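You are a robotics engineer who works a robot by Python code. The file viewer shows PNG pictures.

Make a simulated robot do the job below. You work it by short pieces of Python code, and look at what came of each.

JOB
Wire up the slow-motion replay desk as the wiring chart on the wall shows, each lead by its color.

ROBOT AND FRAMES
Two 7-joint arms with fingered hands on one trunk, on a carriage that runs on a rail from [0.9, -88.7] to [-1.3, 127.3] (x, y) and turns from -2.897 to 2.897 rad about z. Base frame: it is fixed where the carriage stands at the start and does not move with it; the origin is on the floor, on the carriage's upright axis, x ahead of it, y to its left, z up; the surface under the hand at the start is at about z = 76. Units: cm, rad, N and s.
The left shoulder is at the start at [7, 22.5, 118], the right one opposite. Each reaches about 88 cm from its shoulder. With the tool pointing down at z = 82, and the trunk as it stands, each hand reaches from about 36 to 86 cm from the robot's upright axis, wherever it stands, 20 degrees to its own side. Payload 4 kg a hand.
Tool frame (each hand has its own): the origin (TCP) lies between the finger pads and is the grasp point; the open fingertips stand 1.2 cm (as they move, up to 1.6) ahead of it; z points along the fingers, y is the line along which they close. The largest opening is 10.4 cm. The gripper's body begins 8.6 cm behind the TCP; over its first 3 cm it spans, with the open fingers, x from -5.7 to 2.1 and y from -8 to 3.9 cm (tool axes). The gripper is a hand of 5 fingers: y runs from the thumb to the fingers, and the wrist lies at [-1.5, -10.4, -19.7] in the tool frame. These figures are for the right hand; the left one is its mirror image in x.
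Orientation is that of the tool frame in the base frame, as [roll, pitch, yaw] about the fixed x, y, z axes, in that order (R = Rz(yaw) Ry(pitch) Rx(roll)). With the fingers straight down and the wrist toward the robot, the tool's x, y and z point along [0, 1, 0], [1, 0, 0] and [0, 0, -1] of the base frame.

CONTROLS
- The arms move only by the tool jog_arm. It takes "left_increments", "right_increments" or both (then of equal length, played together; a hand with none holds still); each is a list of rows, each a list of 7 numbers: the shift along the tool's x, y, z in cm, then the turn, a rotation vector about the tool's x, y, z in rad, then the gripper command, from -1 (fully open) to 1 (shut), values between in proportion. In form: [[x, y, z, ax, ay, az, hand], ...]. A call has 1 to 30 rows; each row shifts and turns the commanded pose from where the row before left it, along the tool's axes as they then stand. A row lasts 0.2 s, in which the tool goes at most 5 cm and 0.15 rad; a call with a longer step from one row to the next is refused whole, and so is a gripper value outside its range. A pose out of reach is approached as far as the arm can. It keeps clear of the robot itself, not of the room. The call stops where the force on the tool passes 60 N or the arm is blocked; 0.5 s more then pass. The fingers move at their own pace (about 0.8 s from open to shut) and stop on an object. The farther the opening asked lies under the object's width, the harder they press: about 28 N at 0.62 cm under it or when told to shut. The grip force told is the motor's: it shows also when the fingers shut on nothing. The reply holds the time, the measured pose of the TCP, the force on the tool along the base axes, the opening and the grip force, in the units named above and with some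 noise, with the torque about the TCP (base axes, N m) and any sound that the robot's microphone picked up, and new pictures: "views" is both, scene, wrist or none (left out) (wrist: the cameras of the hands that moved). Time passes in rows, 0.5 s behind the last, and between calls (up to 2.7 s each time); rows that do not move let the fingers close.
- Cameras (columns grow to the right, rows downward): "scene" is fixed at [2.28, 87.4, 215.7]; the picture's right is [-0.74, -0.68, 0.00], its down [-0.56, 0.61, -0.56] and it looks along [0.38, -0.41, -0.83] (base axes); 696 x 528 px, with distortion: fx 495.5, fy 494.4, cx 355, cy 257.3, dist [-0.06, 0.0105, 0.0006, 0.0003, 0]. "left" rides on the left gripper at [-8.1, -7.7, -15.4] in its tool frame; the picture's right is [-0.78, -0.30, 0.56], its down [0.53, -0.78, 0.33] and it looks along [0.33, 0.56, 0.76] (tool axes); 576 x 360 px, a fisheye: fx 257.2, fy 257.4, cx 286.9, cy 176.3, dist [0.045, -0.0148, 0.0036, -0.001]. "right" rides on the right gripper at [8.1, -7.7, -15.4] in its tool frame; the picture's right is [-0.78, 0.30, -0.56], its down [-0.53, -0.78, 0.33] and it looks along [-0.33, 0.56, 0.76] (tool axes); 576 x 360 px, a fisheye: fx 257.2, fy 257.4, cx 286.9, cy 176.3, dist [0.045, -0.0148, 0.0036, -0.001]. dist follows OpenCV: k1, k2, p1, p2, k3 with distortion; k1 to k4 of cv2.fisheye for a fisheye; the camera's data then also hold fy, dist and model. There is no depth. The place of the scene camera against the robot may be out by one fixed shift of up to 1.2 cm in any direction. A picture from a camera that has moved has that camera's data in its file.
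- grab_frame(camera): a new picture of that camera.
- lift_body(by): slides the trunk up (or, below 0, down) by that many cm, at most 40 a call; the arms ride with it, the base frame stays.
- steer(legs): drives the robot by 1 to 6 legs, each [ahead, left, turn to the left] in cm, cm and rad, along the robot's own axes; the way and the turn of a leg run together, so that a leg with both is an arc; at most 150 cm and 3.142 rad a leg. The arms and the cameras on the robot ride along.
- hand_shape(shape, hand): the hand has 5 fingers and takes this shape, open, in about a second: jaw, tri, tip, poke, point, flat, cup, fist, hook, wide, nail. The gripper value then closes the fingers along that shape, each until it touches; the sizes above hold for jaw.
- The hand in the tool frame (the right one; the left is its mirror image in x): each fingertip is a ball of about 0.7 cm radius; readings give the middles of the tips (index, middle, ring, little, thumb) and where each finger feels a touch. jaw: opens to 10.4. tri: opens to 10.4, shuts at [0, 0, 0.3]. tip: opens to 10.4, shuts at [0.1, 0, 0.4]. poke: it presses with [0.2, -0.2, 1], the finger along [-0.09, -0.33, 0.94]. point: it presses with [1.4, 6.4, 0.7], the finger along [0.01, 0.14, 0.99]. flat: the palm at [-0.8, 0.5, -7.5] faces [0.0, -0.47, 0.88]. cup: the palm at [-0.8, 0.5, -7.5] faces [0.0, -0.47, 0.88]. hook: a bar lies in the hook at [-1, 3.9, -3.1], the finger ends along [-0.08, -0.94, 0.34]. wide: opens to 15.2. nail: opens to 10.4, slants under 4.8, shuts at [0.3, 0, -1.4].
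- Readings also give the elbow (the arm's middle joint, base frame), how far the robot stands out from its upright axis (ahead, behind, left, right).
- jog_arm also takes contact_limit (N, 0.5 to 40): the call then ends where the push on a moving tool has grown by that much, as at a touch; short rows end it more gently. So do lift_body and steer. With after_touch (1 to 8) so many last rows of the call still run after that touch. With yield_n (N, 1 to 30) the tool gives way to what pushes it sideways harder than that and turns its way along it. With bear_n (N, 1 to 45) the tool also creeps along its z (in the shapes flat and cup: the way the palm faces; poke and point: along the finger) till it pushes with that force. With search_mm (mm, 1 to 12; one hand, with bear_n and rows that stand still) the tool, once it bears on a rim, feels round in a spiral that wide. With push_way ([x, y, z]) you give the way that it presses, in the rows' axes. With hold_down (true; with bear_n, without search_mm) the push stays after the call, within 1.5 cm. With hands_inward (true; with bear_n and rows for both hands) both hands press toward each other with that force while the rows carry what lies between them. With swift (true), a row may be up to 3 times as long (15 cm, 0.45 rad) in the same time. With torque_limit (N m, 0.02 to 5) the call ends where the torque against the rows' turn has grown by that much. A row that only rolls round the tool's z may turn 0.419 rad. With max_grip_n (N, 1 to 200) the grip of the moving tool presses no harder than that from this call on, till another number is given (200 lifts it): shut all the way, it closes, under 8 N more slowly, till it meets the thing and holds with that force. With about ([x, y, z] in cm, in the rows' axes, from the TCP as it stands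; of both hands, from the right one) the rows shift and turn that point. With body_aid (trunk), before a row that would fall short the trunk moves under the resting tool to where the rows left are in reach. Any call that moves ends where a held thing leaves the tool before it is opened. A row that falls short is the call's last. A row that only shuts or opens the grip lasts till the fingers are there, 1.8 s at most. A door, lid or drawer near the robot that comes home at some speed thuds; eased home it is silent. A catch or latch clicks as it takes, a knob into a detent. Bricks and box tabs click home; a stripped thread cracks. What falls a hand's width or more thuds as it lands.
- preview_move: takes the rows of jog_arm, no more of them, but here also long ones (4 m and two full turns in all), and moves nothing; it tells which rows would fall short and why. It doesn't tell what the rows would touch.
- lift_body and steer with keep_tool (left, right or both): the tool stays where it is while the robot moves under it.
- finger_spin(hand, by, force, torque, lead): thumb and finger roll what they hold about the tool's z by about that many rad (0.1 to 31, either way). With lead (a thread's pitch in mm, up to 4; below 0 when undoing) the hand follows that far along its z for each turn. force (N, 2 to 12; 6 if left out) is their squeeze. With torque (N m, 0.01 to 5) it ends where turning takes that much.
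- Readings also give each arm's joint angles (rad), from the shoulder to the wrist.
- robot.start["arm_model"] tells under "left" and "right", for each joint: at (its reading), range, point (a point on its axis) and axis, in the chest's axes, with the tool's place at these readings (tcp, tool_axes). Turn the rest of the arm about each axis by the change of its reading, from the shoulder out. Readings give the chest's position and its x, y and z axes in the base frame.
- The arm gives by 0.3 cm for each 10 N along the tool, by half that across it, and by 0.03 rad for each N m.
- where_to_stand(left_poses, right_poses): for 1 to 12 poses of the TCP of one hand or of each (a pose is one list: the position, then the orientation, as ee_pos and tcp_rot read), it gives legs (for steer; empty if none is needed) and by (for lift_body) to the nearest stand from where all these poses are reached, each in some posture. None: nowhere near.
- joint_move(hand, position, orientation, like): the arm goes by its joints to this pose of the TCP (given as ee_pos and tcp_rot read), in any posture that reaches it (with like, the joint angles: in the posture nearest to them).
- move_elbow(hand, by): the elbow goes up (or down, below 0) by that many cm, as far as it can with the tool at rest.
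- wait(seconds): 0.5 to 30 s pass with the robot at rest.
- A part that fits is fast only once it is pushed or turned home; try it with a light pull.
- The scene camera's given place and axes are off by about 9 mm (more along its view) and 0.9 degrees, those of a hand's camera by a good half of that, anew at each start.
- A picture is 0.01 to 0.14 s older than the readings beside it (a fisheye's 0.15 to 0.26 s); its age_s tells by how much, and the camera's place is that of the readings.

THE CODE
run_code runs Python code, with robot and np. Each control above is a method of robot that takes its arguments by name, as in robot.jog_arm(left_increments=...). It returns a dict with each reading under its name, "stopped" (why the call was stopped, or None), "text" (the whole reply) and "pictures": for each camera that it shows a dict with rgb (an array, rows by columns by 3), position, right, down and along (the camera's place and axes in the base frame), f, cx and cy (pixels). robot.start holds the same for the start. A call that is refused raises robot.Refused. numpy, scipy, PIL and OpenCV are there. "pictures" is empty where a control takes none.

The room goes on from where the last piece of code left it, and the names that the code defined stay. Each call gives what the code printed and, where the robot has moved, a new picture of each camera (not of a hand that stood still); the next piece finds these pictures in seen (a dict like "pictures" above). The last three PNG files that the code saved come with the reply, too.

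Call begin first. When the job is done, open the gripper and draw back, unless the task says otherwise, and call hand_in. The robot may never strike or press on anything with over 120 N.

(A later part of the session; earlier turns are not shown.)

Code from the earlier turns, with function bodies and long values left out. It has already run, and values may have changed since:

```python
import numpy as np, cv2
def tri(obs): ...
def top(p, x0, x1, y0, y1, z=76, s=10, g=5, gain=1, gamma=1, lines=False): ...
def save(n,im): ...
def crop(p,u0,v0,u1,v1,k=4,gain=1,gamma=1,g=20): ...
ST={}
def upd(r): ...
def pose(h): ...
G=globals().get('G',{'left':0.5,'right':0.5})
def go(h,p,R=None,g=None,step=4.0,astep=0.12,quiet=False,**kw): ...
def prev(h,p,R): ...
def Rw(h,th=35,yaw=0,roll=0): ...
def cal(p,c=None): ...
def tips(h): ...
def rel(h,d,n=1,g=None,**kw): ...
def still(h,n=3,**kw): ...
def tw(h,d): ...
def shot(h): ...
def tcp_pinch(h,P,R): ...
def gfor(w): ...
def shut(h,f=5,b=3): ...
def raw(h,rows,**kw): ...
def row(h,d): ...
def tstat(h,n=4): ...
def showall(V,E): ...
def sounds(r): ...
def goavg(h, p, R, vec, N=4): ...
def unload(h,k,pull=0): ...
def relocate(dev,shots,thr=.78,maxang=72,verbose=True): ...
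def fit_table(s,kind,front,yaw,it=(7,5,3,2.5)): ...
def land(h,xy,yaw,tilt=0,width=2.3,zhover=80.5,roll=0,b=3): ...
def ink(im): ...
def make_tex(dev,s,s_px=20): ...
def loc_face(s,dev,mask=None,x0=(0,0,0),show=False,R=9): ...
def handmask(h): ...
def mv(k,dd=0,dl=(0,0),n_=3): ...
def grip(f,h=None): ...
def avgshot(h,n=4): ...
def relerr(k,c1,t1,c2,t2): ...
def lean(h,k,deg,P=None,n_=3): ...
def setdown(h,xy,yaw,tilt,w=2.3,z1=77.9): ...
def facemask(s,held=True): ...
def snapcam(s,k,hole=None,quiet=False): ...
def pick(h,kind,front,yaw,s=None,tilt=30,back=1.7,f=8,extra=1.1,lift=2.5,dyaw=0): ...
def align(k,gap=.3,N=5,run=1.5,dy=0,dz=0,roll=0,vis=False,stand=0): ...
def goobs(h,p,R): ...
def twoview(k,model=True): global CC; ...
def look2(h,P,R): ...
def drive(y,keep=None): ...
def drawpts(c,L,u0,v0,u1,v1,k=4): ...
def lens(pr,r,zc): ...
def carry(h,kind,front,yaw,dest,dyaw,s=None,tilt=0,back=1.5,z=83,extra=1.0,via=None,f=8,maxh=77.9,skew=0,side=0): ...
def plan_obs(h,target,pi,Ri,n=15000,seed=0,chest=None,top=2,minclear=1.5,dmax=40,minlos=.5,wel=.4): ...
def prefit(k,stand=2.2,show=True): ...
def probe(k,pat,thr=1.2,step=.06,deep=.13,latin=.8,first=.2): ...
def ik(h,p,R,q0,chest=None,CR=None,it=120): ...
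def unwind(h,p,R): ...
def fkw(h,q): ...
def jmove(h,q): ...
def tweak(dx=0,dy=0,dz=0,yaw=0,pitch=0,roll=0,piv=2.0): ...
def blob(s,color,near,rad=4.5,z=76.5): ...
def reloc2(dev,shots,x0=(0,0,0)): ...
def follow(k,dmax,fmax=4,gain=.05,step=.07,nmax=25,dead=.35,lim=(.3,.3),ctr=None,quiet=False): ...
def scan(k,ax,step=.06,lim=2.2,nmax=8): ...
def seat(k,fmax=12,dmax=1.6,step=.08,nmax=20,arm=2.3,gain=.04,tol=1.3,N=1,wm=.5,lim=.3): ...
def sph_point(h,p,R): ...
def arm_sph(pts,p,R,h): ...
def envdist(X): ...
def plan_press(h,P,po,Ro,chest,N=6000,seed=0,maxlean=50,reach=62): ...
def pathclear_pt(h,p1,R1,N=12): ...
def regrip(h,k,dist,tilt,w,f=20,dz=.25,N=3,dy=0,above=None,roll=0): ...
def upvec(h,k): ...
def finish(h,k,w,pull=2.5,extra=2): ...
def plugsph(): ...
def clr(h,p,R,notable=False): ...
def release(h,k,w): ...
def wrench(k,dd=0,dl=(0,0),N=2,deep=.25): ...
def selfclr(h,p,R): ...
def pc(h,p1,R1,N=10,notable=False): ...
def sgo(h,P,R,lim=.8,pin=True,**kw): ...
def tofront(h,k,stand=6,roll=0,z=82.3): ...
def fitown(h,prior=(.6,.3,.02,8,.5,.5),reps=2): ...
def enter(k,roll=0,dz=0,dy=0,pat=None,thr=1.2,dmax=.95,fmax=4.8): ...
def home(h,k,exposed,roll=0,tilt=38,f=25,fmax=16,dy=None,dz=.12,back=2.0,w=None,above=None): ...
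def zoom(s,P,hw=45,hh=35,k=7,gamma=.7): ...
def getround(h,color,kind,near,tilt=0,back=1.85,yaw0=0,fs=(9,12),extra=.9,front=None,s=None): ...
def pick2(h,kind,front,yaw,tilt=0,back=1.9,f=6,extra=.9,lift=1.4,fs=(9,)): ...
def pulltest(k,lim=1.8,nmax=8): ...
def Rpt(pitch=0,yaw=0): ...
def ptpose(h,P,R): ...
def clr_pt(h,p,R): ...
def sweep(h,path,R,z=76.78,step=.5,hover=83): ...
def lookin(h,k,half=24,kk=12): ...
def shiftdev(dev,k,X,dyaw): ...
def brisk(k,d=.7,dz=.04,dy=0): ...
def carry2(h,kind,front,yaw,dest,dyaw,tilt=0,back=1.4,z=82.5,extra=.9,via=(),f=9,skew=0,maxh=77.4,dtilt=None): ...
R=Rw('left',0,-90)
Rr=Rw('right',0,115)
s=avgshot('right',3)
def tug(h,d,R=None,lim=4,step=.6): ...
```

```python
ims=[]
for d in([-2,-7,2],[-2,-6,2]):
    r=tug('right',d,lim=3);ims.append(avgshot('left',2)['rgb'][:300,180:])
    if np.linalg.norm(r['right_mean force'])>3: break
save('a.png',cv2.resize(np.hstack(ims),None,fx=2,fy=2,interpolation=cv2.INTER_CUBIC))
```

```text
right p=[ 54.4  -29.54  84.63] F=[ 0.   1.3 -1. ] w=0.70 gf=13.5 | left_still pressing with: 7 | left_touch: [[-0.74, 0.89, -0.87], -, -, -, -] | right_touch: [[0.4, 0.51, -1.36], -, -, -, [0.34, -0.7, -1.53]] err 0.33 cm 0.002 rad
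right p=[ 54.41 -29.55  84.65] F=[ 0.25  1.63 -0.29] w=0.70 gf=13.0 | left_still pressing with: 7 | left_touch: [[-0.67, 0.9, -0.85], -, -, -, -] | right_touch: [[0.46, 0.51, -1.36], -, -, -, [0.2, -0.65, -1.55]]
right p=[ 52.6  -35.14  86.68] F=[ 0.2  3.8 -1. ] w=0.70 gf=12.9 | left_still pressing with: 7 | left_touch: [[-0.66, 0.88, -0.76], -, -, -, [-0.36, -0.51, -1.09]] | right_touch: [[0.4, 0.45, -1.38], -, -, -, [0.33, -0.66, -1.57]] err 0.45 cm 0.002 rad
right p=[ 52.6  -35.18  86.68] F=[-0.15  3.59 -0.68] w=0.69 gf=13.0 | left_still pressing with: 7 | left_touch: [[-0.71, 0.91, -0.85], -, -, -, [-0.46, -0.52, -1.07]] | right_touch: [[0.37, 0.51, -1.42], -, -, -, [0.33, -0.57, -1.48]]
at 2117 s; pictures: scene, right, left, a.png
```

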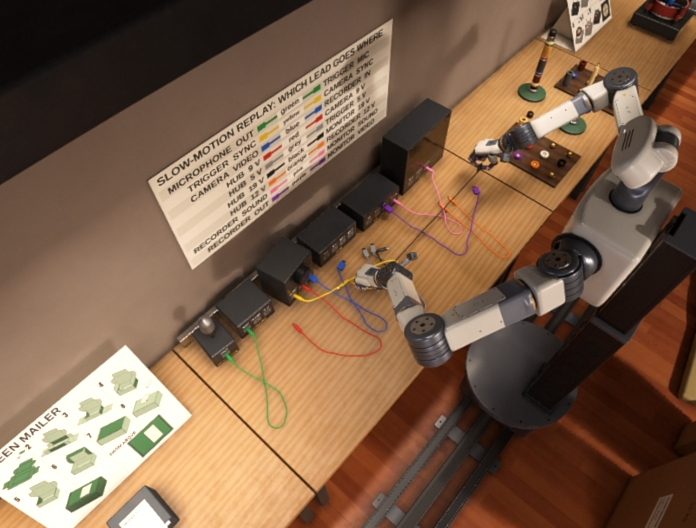

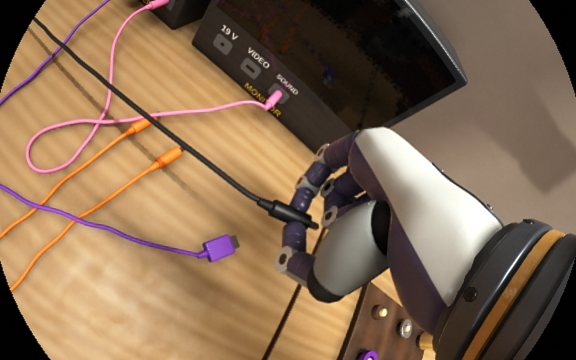

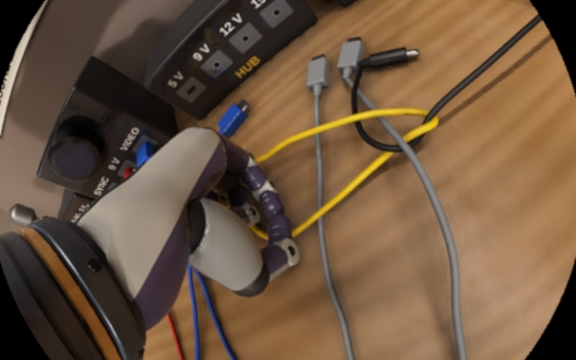

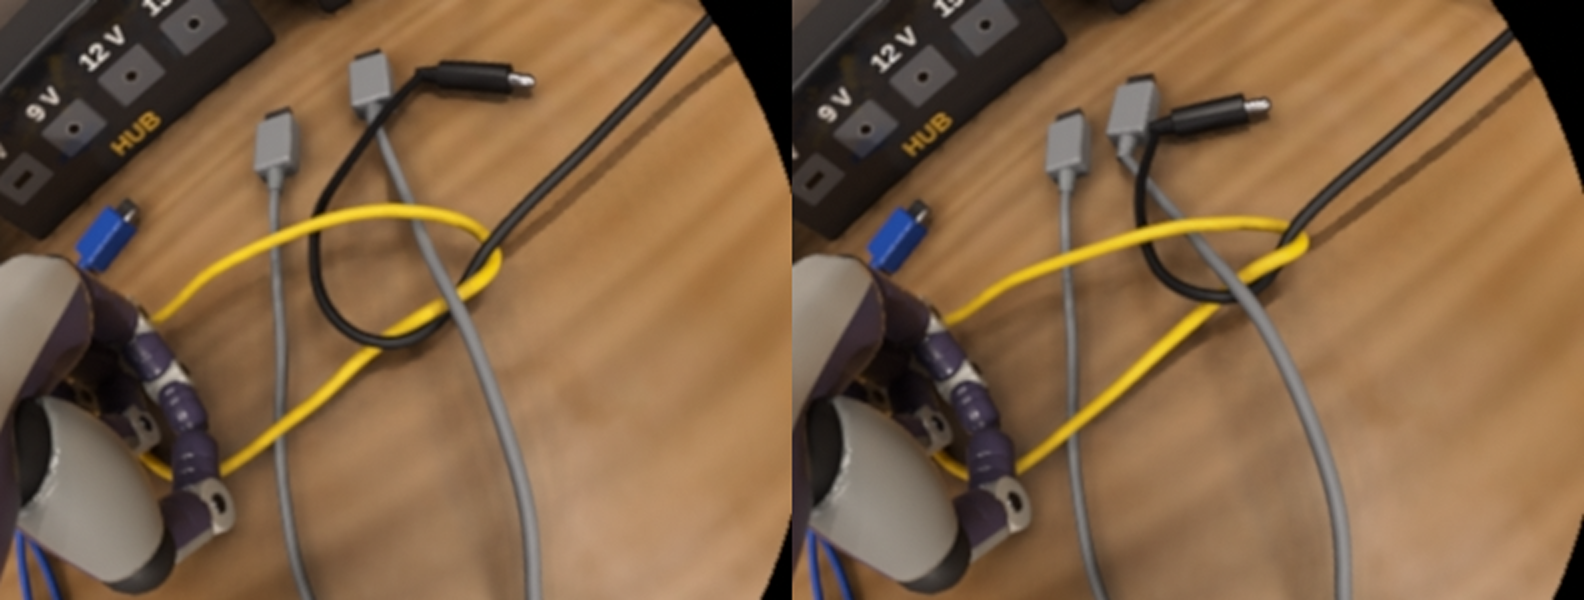

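```python
ims=[]
r=tug('right',[0,4,0],lim=6);r=tug('right',[0,2.5,10],lim=3);ims.append(avgshot('left',2)['rgb'][:300,180:])
r=tug('right',[0,-2.5,5],lim=3);ims.append(avgshot('left',2)['rgb'][:300,180:])
save('a.png',cv2.resize(np.hstack(ims),None,fx=2,fy=2,interpolation=cv2.INTER_CUBIC));print(ST['right_joint angles'],ST['right_elbow'])
```

```text
right p=[ 52.55 -31.5   86.65] F=[ 0.7 -0.7 -0.1] w=0.69 gf=13.0 | left_still pressing with: 7 | left_touch: [[-0.69, 0.99, -0.77], -, -, -, [-0.38, -0.58, -0.99]] | right_touch: [[0.41, 0.51, -1.38], -, -, -, [0.44, -0.66, -1.52]] err 0.33 cm 0.002 rad
right p=[ 52.57 -31.48  86.68] F=[-0.07  0.19 -0.18] w=0.65 gf=12.9 | left_still pressing with: 7 | left_touch: [[-0.68, 1.01, -0.81], -, -, -, [-0.38, -0.64, -1.02]] | right_touch: [[0.46, 0.55, -1.41], -, -, -, [0.26, -0.59, -1.54]]
right p=[ 52.55 -28.74  96.67] F=[ 0.   -0.06 -0.31] w=0.67 gf=13.1 | left_still pressing with: 7 | left_touch: [[-0.7, 1.03, -0.81], -, -, -, [-0.3, -0.68, -0.88]] | right_touch: [[0.46, 0.55, -1.44], -, -, -, [0.38, -0.63, -1.52]]
right p=[ 52.58 -30.78 100.6 ] F=[-1.3  0.9 -0.9] w=0.68 gf=13.1 STOP: stopped in row 10 (right hand): the force on the tool changed by as much as was asked; the commanded pose now lies on the row's line, as far along as the tool got | left_still pressing with: 7 | left_touch: [[-0.71, 0.94, -0.81], -, -, -, [-0.24, -0.65, -0.88]] | right_touch: [[0.47, 0.53, -1.36], -, -, -, [0.54, -0.73, -1.44]] | stopped in row 10 (right hand): the force on the tool changed by as much as was asked; the commanded pose now lies on the row's line, as far along as the tool got
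right p=[ 52.58 -30.78 100.6 ] F=[-1.3  0.9 -0.9] w=0.68 gf=13.1 STOP: stopped in row 10 (right hand): the force on the tool changed by as much as was asked; the commanded pose now lies on the row's line, as far along as the tool got | left_still pressing with: 7 | left_touch: [[-0.71, 0.94, -0.81], -, -, -, [-0.24, -0.65, -0.88]] | right_touch: [[0.47, 0.53, -1.36], -, -, -, [0.54, -0.73, -1.44]] | stopped in row 10 (right hand): the force on the tool changed by as much as was asked; the commanded pose now lies on the row's line, as far along as the tool got err 1.17 cm 0.002 rad
right p=[ 52.57 -30.78 100.58] F=[-0.24  1.54 -1.08] w=0.68 gf=12.8 | left_still pressing with: 7 | left_touch: [[-0.65, 1.0, -0.82], -, -, -, [-0.32, -0.72, -0.85]] | right_touch: [[0.4, 0.47, -1.44], -, -, -, [0.5, -0.75, -1.53]]
[1.981, 0.986, -2.019, 2.14, 1.105, -1.028, 1.148] [26.49, -61.18, 126.39]
at 2134 s; pictures: scene, right, a.png
```

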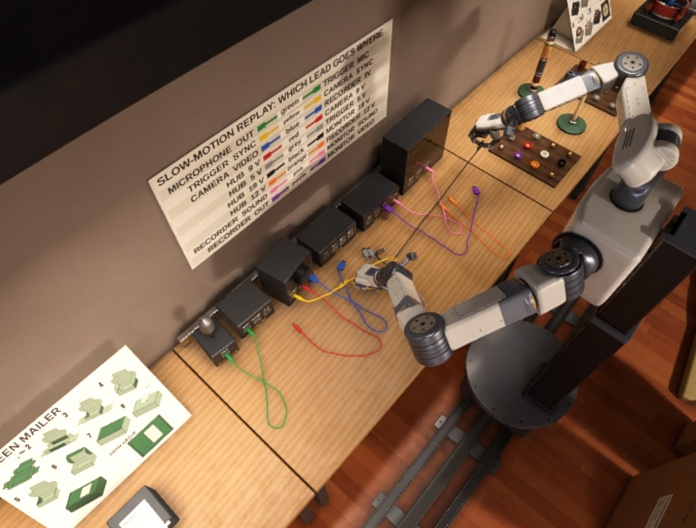

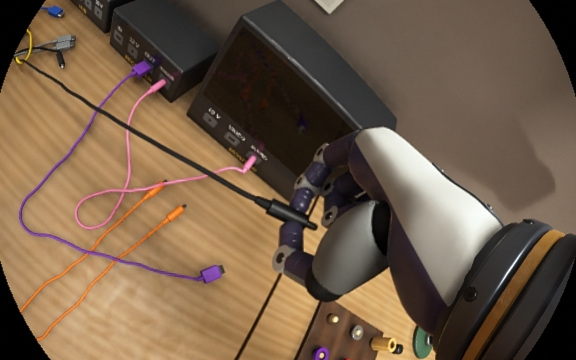

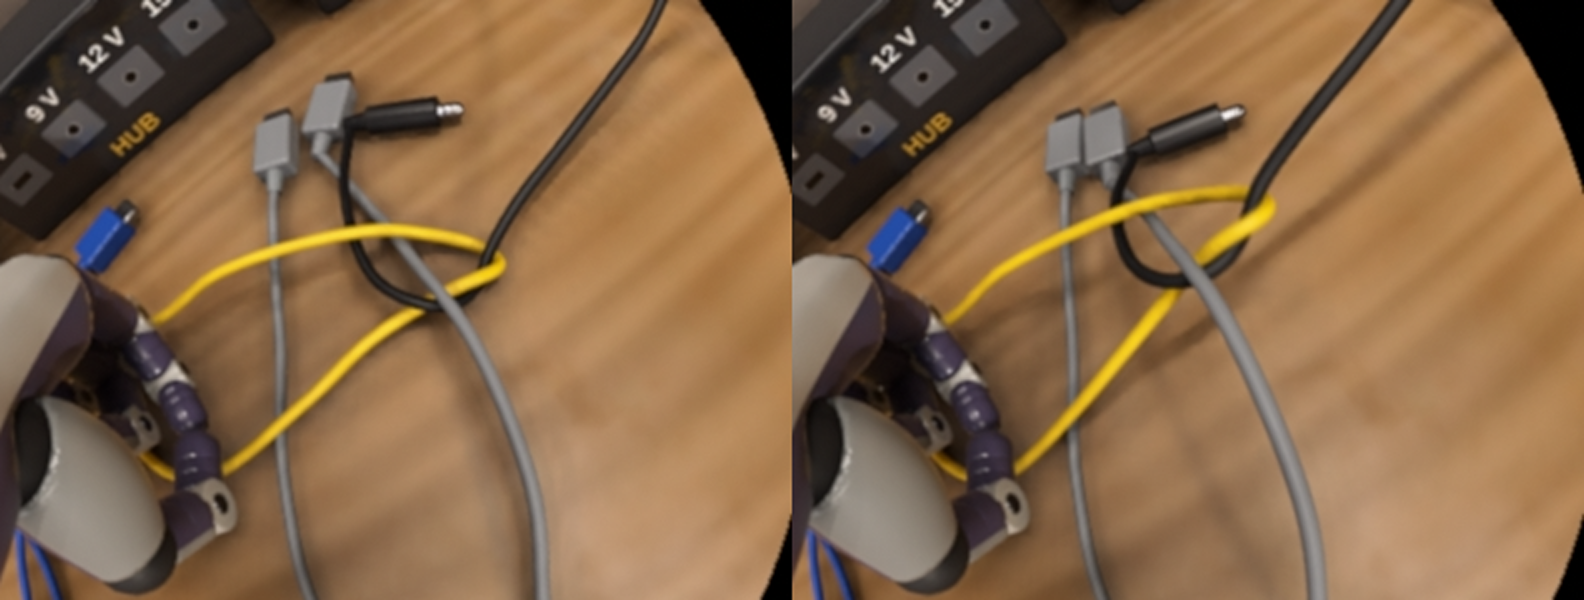

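```python
ims=[]
for i in range(4):
    r=tug('right',[0,-1.8,2.2],lim=5,step=.4);ims.append(avgshot('left',2)['rgb'][:250,180:])
    if np.linalg.norm(r['right_mean force'])>5.5 or r['right_gripper_width']<.2: break
while len(ims)<4: ims.append(ims[-1]*0)
save('a.png',cv2.resize(np.vstack([np.hstack(ims[:2]),np.hstack(ims[2:])]),None,fx=2,fy=2,interpolation=cv2.INTER_CUBIC));print(ST['right_joint angles'],ST['right_elbow'])
```

```text
right p=[ 52.39 -32.48 102.77] F=[-0.29  3.49 -2.01] w=0.66 gf=13.1 | left_still pressing with: 7 | left_touch: [[-0.66, 1.05, -0.87], -, -, -, [-0.46, -0.52, -0.98]] | right_touch: [[0.61, 0.58, -1.38], -, -, -, [0.47, -0.59, -1.39]]
right p=[ 52.63 -34.47 104.9 ] F=[-0.1  1.  -1.1] w=0.66 gf=13.1 | left_still pressing with: 7 | left_touch: [[-0.66, 0.98, -0.75], -, -, -, [-0.41, -0.58, -1.02]] | right_touch: [[0.6, 0.59, -1.45], -, -, -, [0.51, -0.59, -1.46]] err 0.31 cm 0.002 rad
right p=[ 52.54 -34.37 104.93] F=[ 0.07  1.27 -0.81] w=0.67 gf=12.8 | left_still pressing with: 7 | left_touch: [[-0.66, 0.97, -0.76], -, -, -, [-0.39, -0.62, -1.02]] | right_touch: [[0.66, 0.51, -1.4], -, -, -, [0.38, -0.6, -1.4]]
right p=[ 52.65 -36.3  107.21] F=[ 0.02  0.09 -0.23] w=0.67 gf=13.2 | left_still pressing with: 7 | left_touch: [[-0.75, 0.98, -0.87], -, -, -, [-0.37, -0.72, -0.97]] | right_touch: [[0.61, 0.48, -1.37], -, -, -, [0.49, -0.55, -1.35]]
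right p=[ 52.49 -38.05 109.37] F=[-0.29  0.05 -0.41] w=0.67 gf=12.1 | left_still pressing with: 7 | left_touch: [[-0.67, 1.03, -0.81], -, -, -, [-0.4, -0.59, -0.83]] | right_touch: [[0.5, 0.66, -1.41], -, -, -, [0.46, -0.6, -1.39]]
[2.162, 1.171, -1.948, 2.066, 1.405, -1.129, 0.778] [20.33, -64.22, 126.85]
at 2153 s; pictures: scene, right, a.png
```

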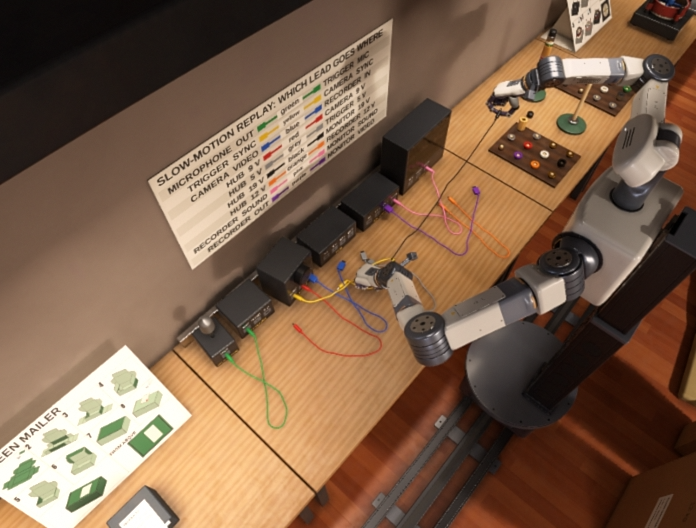

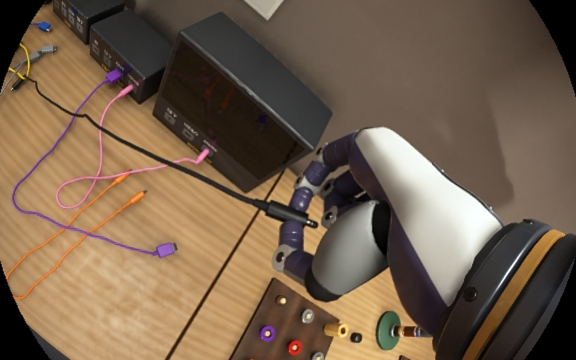

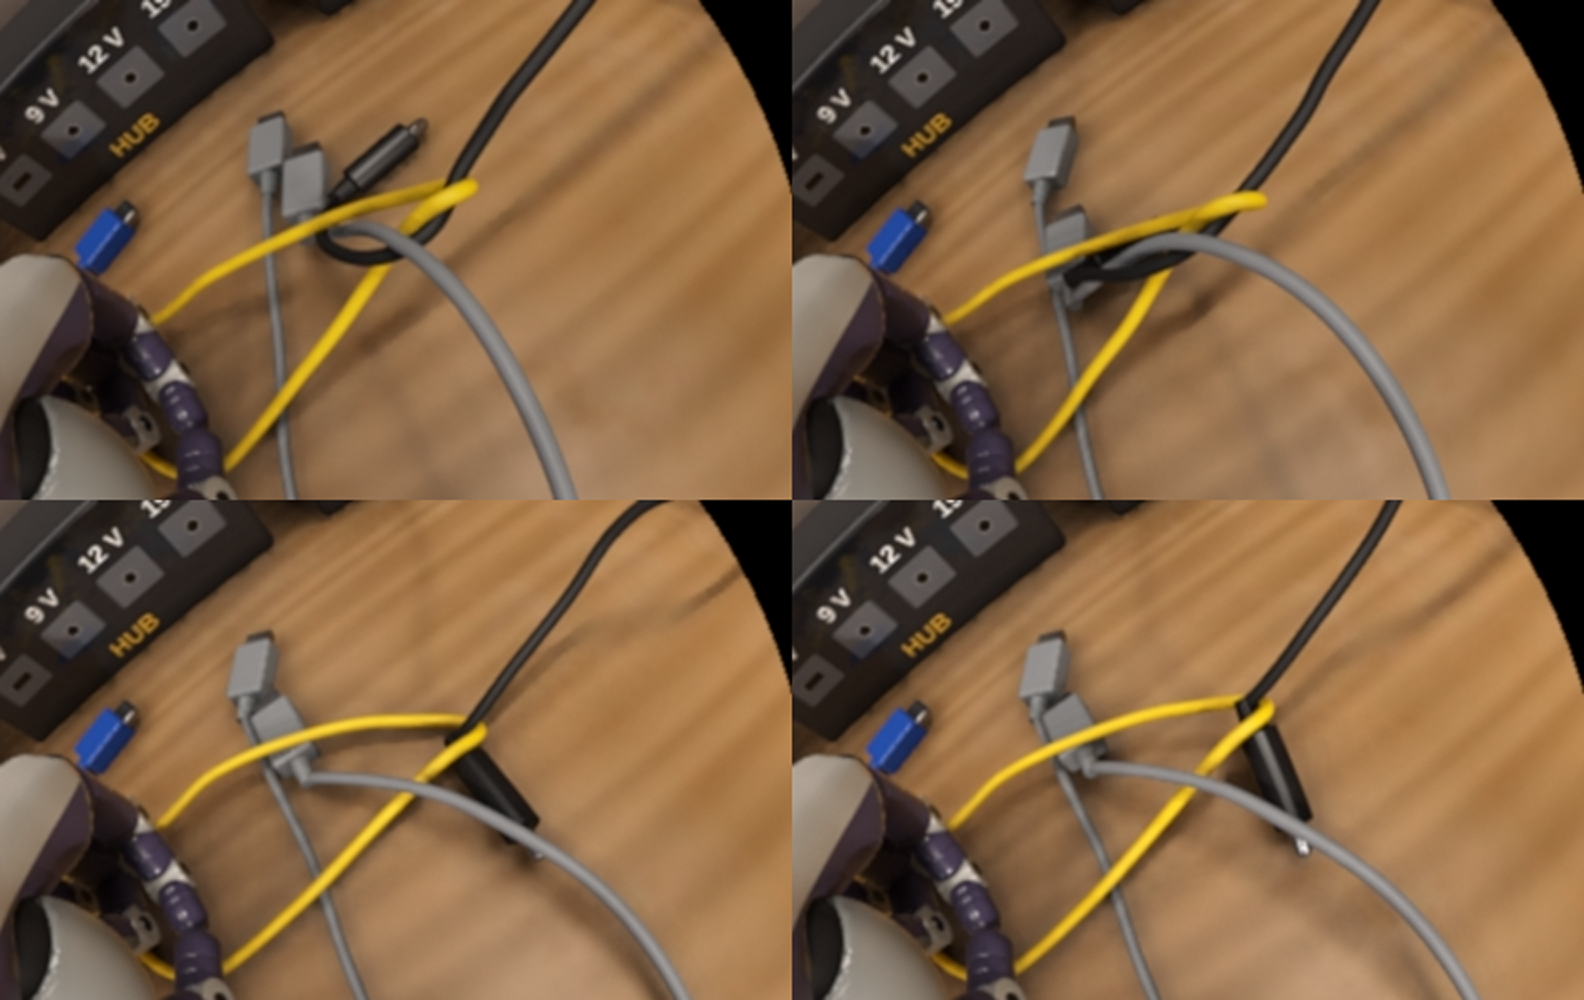

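```python
ims=[]
for i in range(3):
    r=tug('right',[0,-1.8,2.6],lim=5,step=.4);ims.append(avgshot('left',2)['rgb'][:250,180:])
    if np.linalg.norm(r['right_mean force'])>5.5 or r['right_gripper_width']<.2: break
while len(ims)<4: ims.append(ims[-1]*0)
save('a.png',cv2.resize(np.vstack([np.hstack(ims[:2]),np.hstack(ims[2:])]),None,fx=2,fy=2,interpolation=cv2.INTER_CUBIC));print(ST['right_joint angles'],ST['right_elbow'])
```

```text
right p=[ 52.61 -39.72 112.13] F=[-0.11  0.04 -0.16] w=0.64 gf=12.9 | left_still pressing with: 7 | left_touch: [[-0.71, 1.03, -0.88], -, -, -, [-0.42, -0.69, -0.89]] | right_touch: [[0.54, 0.42, -1.38], -, -, -, [0.41, -0.61, -1.48]]
right p=[ 52.57 -41.61 114.46] F=[ 0.28 -0.29 -0.08] w=0.64 gf=12.7 | left_still pressing with: 7 | left_touch: [[-0.69, 0.96, -0.77], -, -, -, [-0.31, -0.65, -0.85]] | right_touch: [[0.49, 0.56, -1.41], -, -, -, [0.56, -0.64, -1.45]]
right p=[ 52.45 -43.35 117.08] F=[-0.22  0.06 -0.22] w=0.64 gf=13.0 | left_still pressing with: 7 | left_touch: [[-0.75, 0.97, -0.78], -, -, -, [-0.42, -0.71, -0.87]] | right_touch: [[0.45, 0.5, -1.46], -, -, -, [0.37, -0.63, -1.38]]
[2.297, 1.223, -1.888, 1.913, 1.595, -1.272, 0.534] [17.73, -65.41, 127.69]
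at 2163 s; pictures: scene, right, a.png
```

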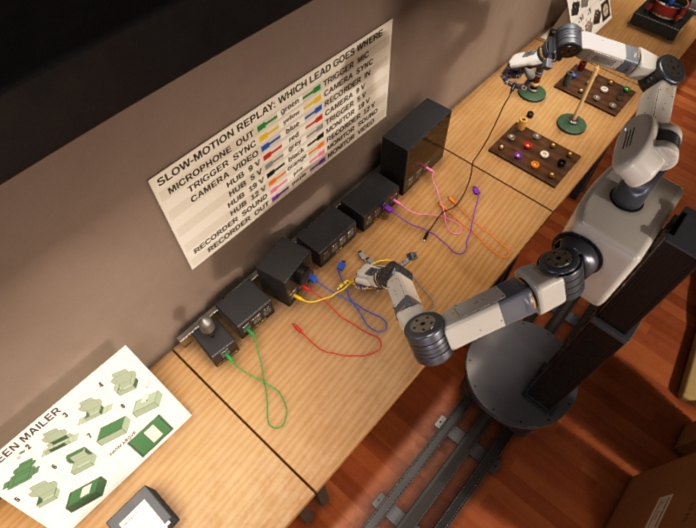

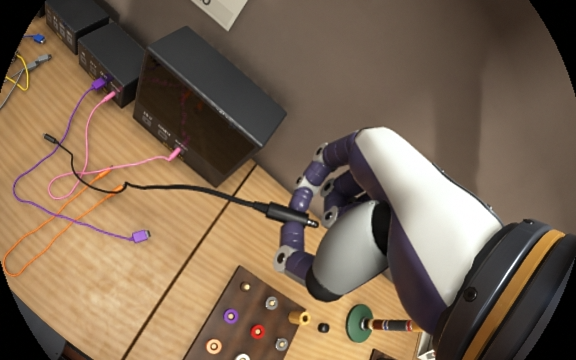

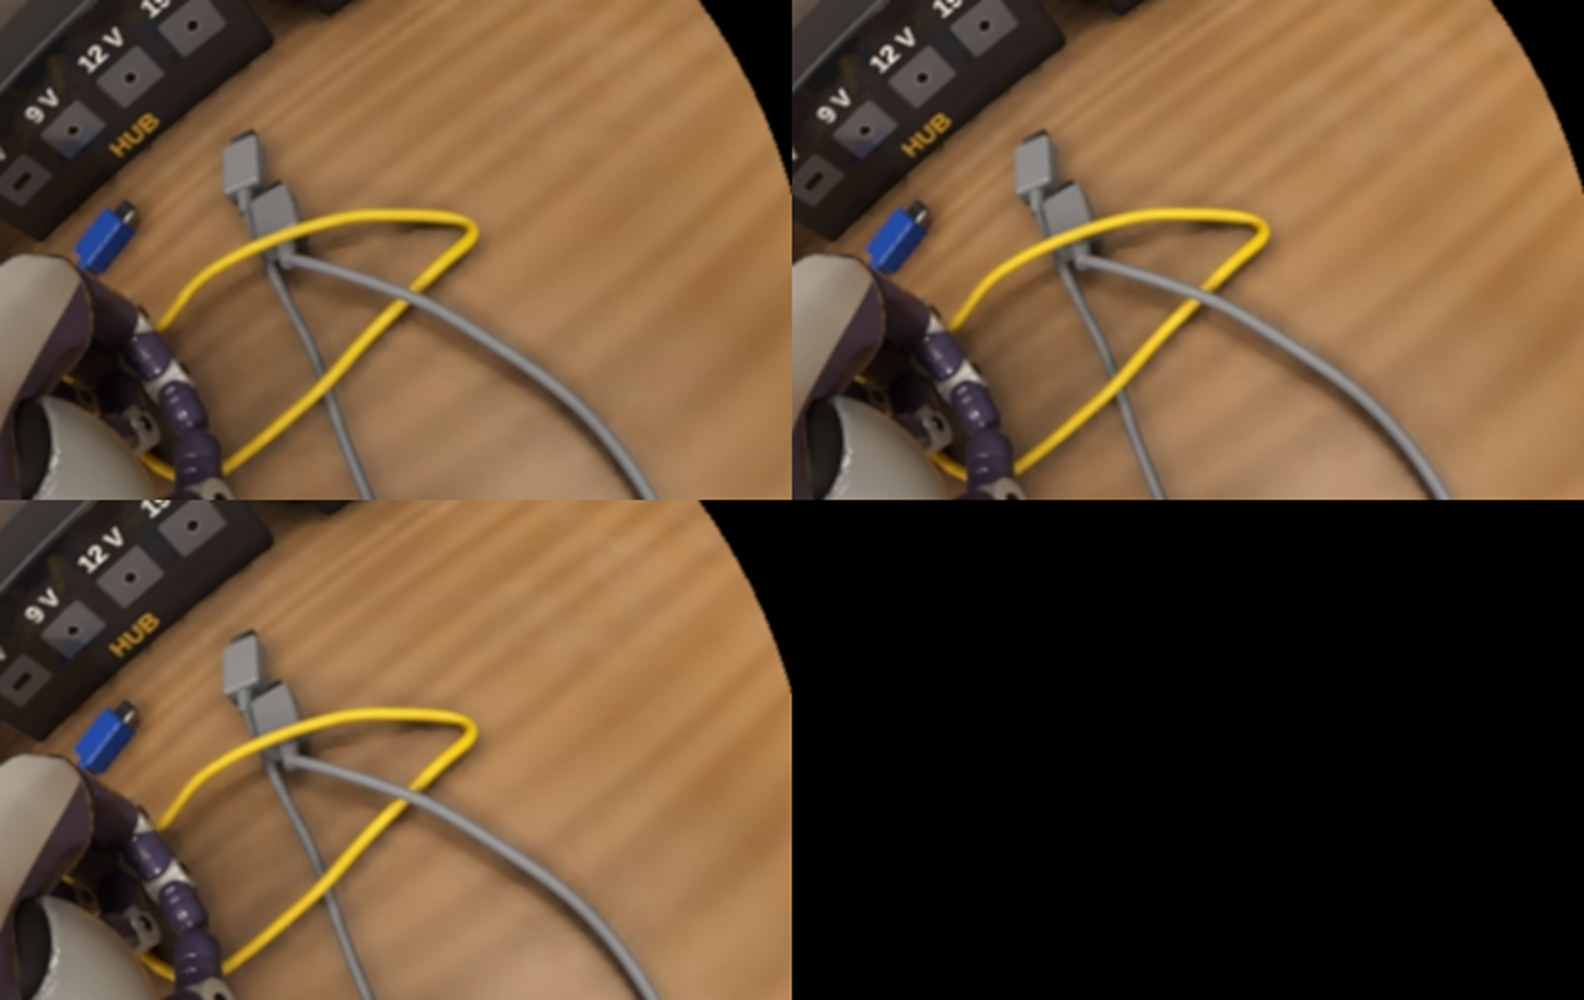

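```python
G['left']=gfor(2.1);rel('left',[0,0,8],n=5,quiet=True);sgo('left',[50,28,90],Rw('left',15,-30))
R=Rw('right',0,100);print(prev('right',np.array([50,-14,120.]),R))
go('right',np.array([50,-14,120.]),R,step=2,quiet=True);print(ST['right_joint angles'],ST['right_elbow'],ST['right_gripper_width'])
r_=upd(robot.lift_body(by=24));print(r_['chest position'],r_['right_ee_pos'],r_['stopped'])
upd(robot.wait(seconds=3))
```

```text
every row is in reach
right fingertips at the last pose, as now bent (base frame): [[50.8, -13.3, 121.4], [49.9, -14.8, 125.9], [50.0, -16.5, 126.6], [50.0, -17.7, 127.0], [48.8, -13.8, 121.5]]
[2.3, 0.496, -1.772, 1.894, 1.618, -1.295, 1.25] [30.58, -48.19, 139.35] 0.64
[0.12, -11.33, 143.15] [49.8, -13.99, 143.85] None
at 2177 s; pictures: scene, right, left
```

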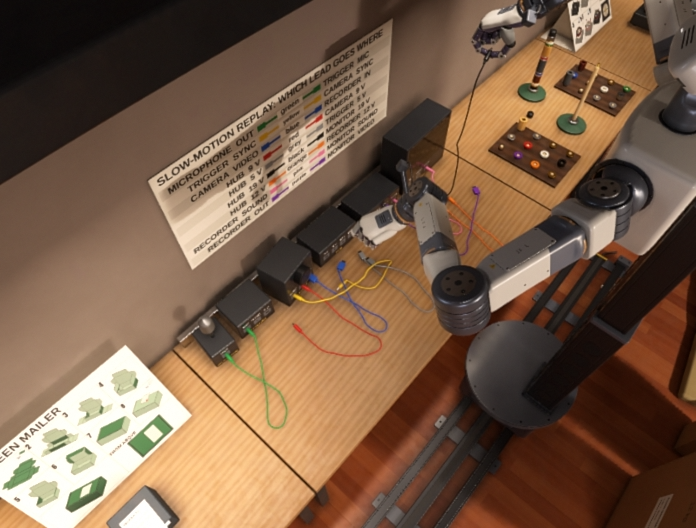

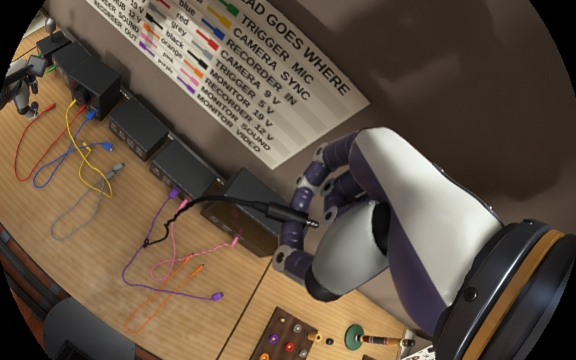

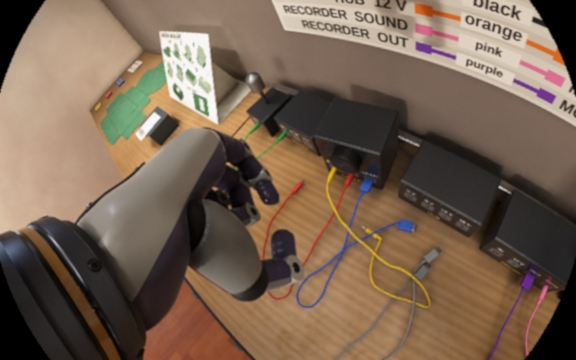

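```python
go('right',np.array([48,-32,145.]),Rw('right',0,100),step=1.5,quiet=True);upd(robot.wait(seconds=3))
sc=shot('scene');b=shot('right');save('a.png',np.hstack([crop(sc,420,130,540,250,k=6),crop(b,90,170,210,290,k=6)]))
for by,bz in((-11,130),(2,130),(2,119)):
    for P,yw in(((34,-36,132),100),((32,-44,122),110),((37,-48,114),130),((50,-46,100),150),((62,-41,80),150)):
        R=Rw('right',0,yw);a_=ik('right',np.array(P,float),R,ST['right_joint angles'],chest=np.array([0,by,bz],float));print(by,bz,P,'e %.1f m %.2f'%(a_[1],a_[3]),a_[0].round(1),a_[4][3].round(0))
```

```text
-11 130 (34, -36, 132) e 0.0 m 0.13 [ 2.2  1.3 -1.2  2.4  1.8 -1.7  1. ] [ 15. -66. 136.]
-11 130 (32, -44, 122) e 0.0 m 0.02 [-0.4  1.3  1.1  2.5  1.7 -1.6  0.4] [  5. -66. 122.]
-11 130 (37, -48, 114) e 0.0 m 0.27 [ 1.4  1.9 -1.3  2.2  1.9 -1.  -0.4] [ -0. -67. 132.]
-11 130 (50, -46, 100) e 0.0 m 0.79 [ 0.7  1.3 -0.9  1.7  1.8 -1.  -0.8] [ 16. -66. 123.]
-11 130 (62, -41, 80) e 0.0 m 0.82 [ 0.7  0.6 -0.7  0.9  1.5 -1.  -1.2] [ 27. -51. 109.]
2 130 (34, -36, 132) e 0.0 m 0.31 [ 1.1  1.9 -0.4  2.2  2.  -1.4  0.3] [ -1. -53. 137.]
2 130 (32, -44, 122) e 0.0 m 0.35 [ 1.6  2.1 -1.2  2.2  1.9 -1.3 -0.2] [ -7. -51. 130.]
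2 130 (37, -48, 114) e 0.0 m 0.64 [ 1.5  1.9 -1.4  1.9  2.1 -1.2 -0.8] [ -2. -53. 131.]
2 130 (50, -46, 100) e 0.0 m 0.78 [ 0.6  1.3 -0.6  1.4  2.  -1.2 -1.2] [ 14. -53. 122.]
2 130 (62, -41, 80) e 1.0 m 0.17 [ 0.9  0.5 -0.4  0.2  1.3 -1.2 -1.8] [ 34. -35. 116.]
2 119 (34, -36, 132) e 0.0 m 0.03 [ 2.3  1.4 -1.2  1.9  1.9 -2.   0.5] [ 13. -53. 125.]
2 119 (32, -44, 122) e 0.0 m 0.52 [ 1.3  2.  -0.6  2.   2.1 -1.5 -0.1] [ -4. -52. 124.]
2 119 (37, -48, 114) e 0.0 m 0.54 [ 1.5  1.8 -1.   1.8  2.1 -1.5 -0.6] [  1. -54. 121.]
2 119 (50, -46, 100) e 0.0 m 0.64 [ 1.   1.4 -0.9  1.4  2.  -1.4 -1.1] [ 14. -54. 116.]
2 119 (62, -41, 80) e 0.0 m 0.72 [ 0.9  0.8 -0.6  0.8  1.6 -1.3 -1.3] [ 27. -43. 104.]
at 2185 s; pictures: scene, right, a.png
```

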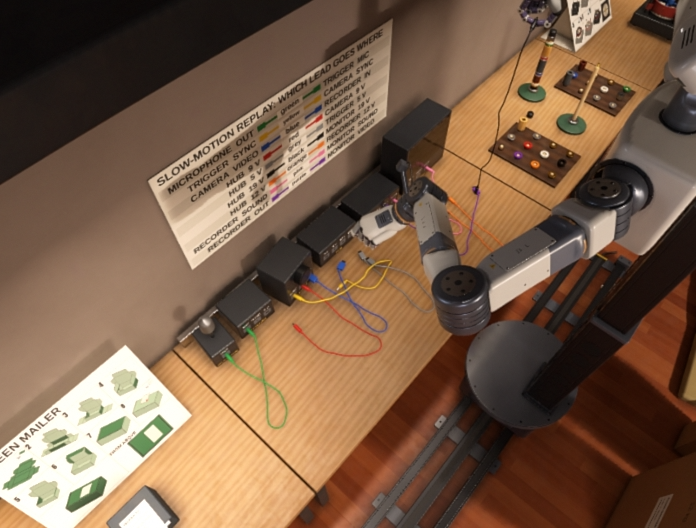

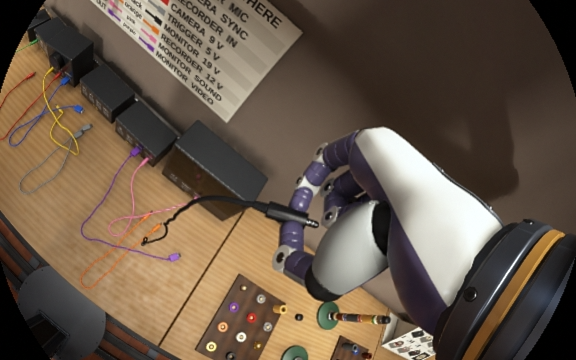

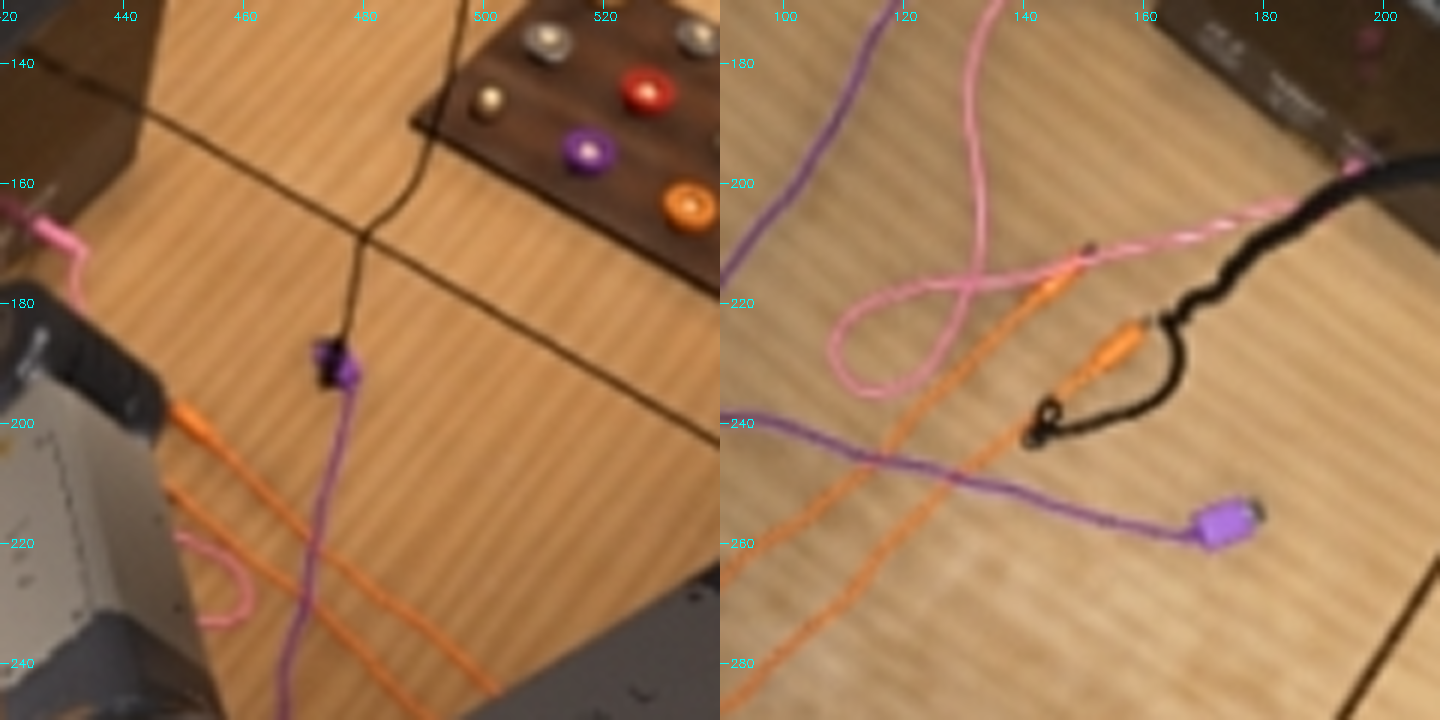

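```python
X,e=tri([(cal(sc),(474.5,193)),(cal(b),(144,238.5))]);print(X,e,pose('right')[0])
R=Rw('right',0,150);print(prev('right',np.array([47,-36,141.]),R))
go('right',np.array([47,-36,143.]),R,step=1,astep=.05,quiet=True);upd(robot.wait(seconds=4));print(ST['right_joint angles'],ST['right_elbow'])
sc=shot('scene');b=shot('right');save('a.png',np.hstack([crop(sc,440,150,560,270,k=6),crop(b,90,170,210,290,k=6)]))
```

```text
[ 48.05 -23.51  87.68] [array([0.3, 0.2]), array([ 0.2, -0.4])] [ 47.97 -32.06 145.24]
every row is in reach
right fingertips at the last pose, as now bent (base frame): [[46.9, -34.9, 142.2], [47.5, -36.6, 146.7], [48.8, -37.6, 147.4], [49.8, -38.4, 147.8], [45.8, -36.8, 142.3]]
[2.169, 1.192, -1.691, 1.876, 2.115, -1.292, -0.3] [19.44, -64.38, 151.18]
at 2194 s; pictures: scene, right, a.png
```

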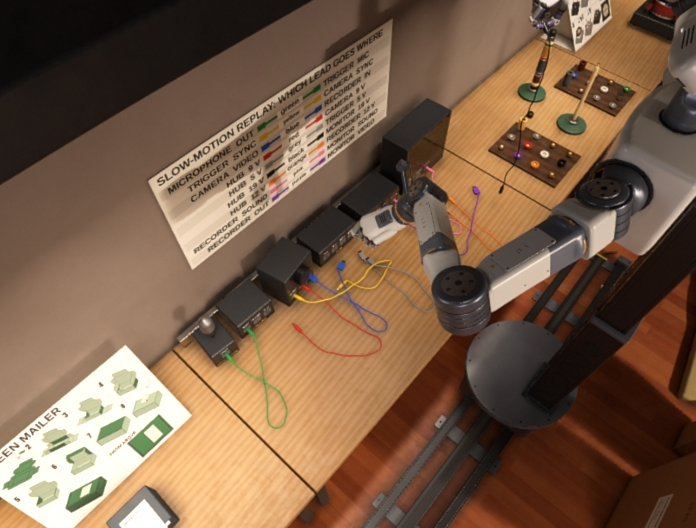

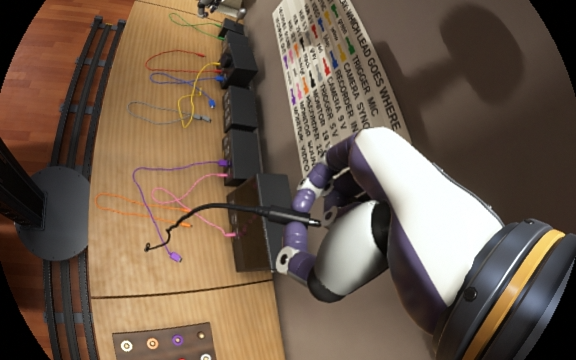

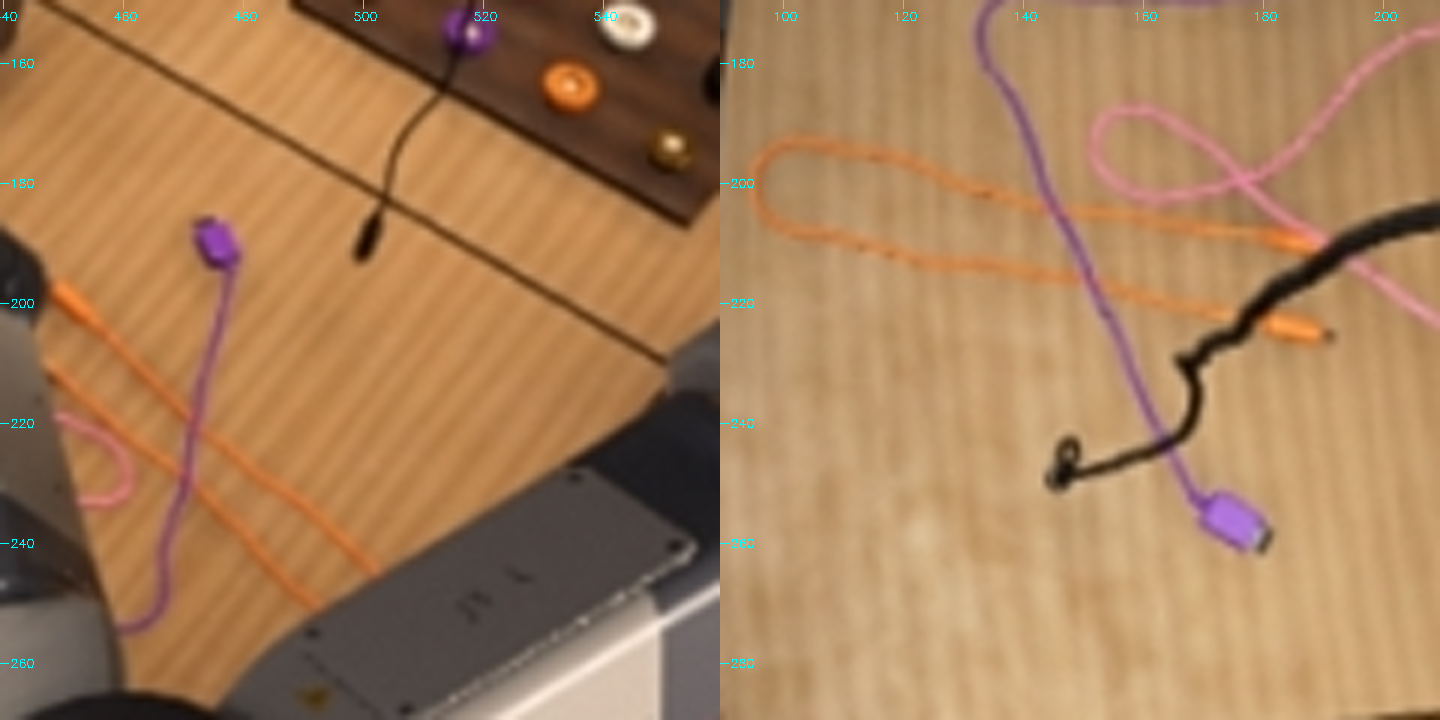

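```python
def gor(p,R=None,step=1.0):
    r=go('right',np.array(p,float),R if R is not None else pose('right')[1],step=step,astep=.05,quiet=True);print(ST['right_ee_pos'],ST['right_joint angles'],ST['right_gripper_width'])
R=Rw('right',0,150)
for W in((47,-34.5,134),(44.5,-34.5,130),(40.4,-35.3,125),(37.6,-42,117),(41.4,-47.5,110)): gor(W,R,.8)
upd(robot.wait(seconds=1));b=shot('right');save('a.png',top(cal(b),24,72,-56,-14,z=76.5,s=20,g=5))
```

```text
[47.01, -34.41, 133.84] [2.007, 1.237, -1.759, 2.014, 1.972, -1.094, -0.291] 0.68
[44.55, -34.59, 129.98] [1.948, 1.319, -1.784, 2.128, 1.895, -1.028, -0.276] 0.59
right p=[ 40.25 -35.41 125.25] F=[ 0.5  0.4 -0.4] w=0.59 gf=13.2 | right_touch: [[0.34, 0.64, -1.38], -, -, -, [0.15, -0.61, -1.44]] err 0.31 cm 0.002 rad
[40.25, -35.41, 125.25] [1.861, 1.456, -1.826, 2.278, 1.784, -0.951, -0.276] 0.59
[37.71, -41.92, 116.76] [1.691, 1.655, -1.916, 2.231, 1.787, -0.833, -0.62] 0.66
[41.6, -47.45, 110.03] [1.574, 1.552, -1.997, 1.943, 1.981, -0.709, -0.97] 0.66
at 2209 s; pictures: scene, right, a.png
```

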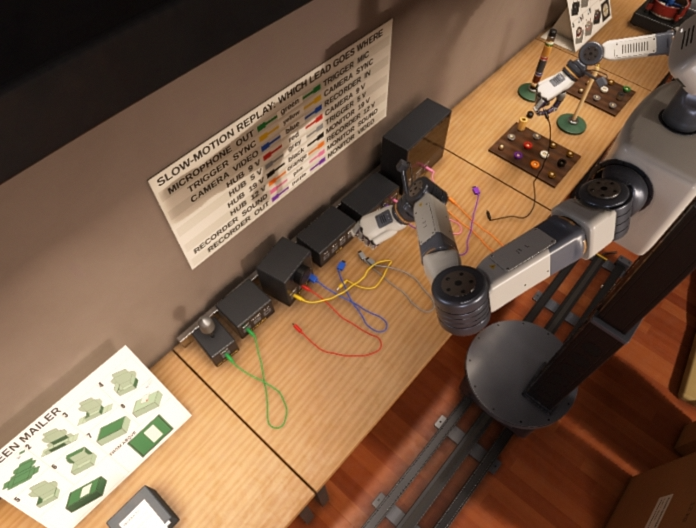

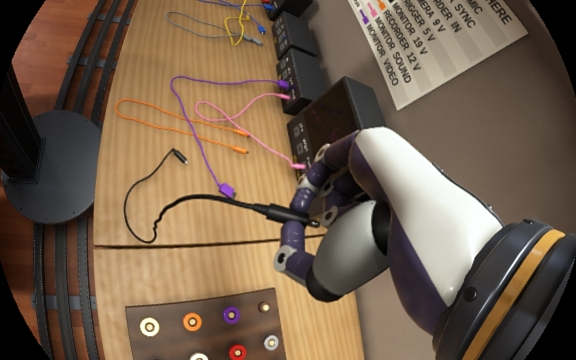

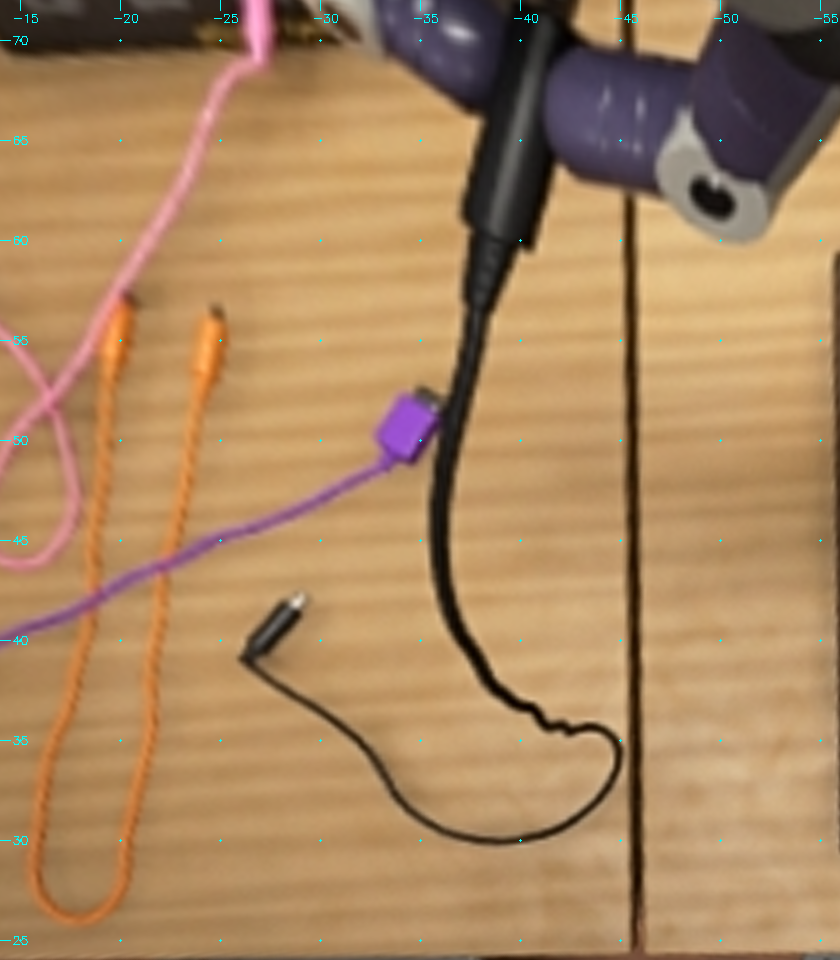

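```python
gor((50,-47.5,101),R,.8)
r_=upd(robot.lift_body(by=-23.5,keep_tool='right'));print(r_['chest position'],r_['left_ee_pos'],r_['right_joint angles'],r_['stopped'])
R=Rw('right',0,168);p=tcp_pinch('right',[61,-42.5,76.7],R);print(clr('right',p,R,True),prev('right',p,R))
gor((56,-46,91),Rw('right',0,160),.8);gor((60,-43.5,83),R,.8)
setdown('right',(61,-42.5),168,0,w=2.2,z1=77.8);rel('right',[-3,3,9],n=4,quiet=True)
upd(robot.wait(seconds=.5));b=shot('right');save('a.png',top(cal(b),24,72,-56,-14,z=76.5,s=20,g=5));print(ST['right_joint angles'],ST['right_elbow'])
```

```text
[49.93, -47.46, 101.12] [1.384, 1.201, -2.009, 1.529, 2.292, -0.571, -1.264] 0.66
[0.09, -11.32, 119.77] [50.11, 28.2, 89.25] [1.881, 1.384, -1.892, 1.752, 2.072, -1.065, -0.806] None
[(3.82, 'M', 11), (9.37, 'plug', 7)] every row is in reach
right fingertips at the last pose, as now bent (base frame): [[61.1, -41.5, 76.6], [62.0, -42.9, 81.1], [63.6, -43.4, 81.8], [64.8, -43.9, 82.2], [60.7, -43.5, 76.7]]
[55.9, -45.94, 90.89] [1.592, 1.124, -1.888, 1.429, 2.251, -0.949, -1.204] 0.66
[59.97, -43.69, 82.86] [1.391, 0.874, -1.838, 1.087, 2.37, -0.993, -1.494] 0.65
[1.524, 0.949, -1.868, 1.356, 2.265, -0.93, -1.271] [28.75, -60.17, 117.96]
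at 2232 s; pictures: scene, right, left, a.png
```

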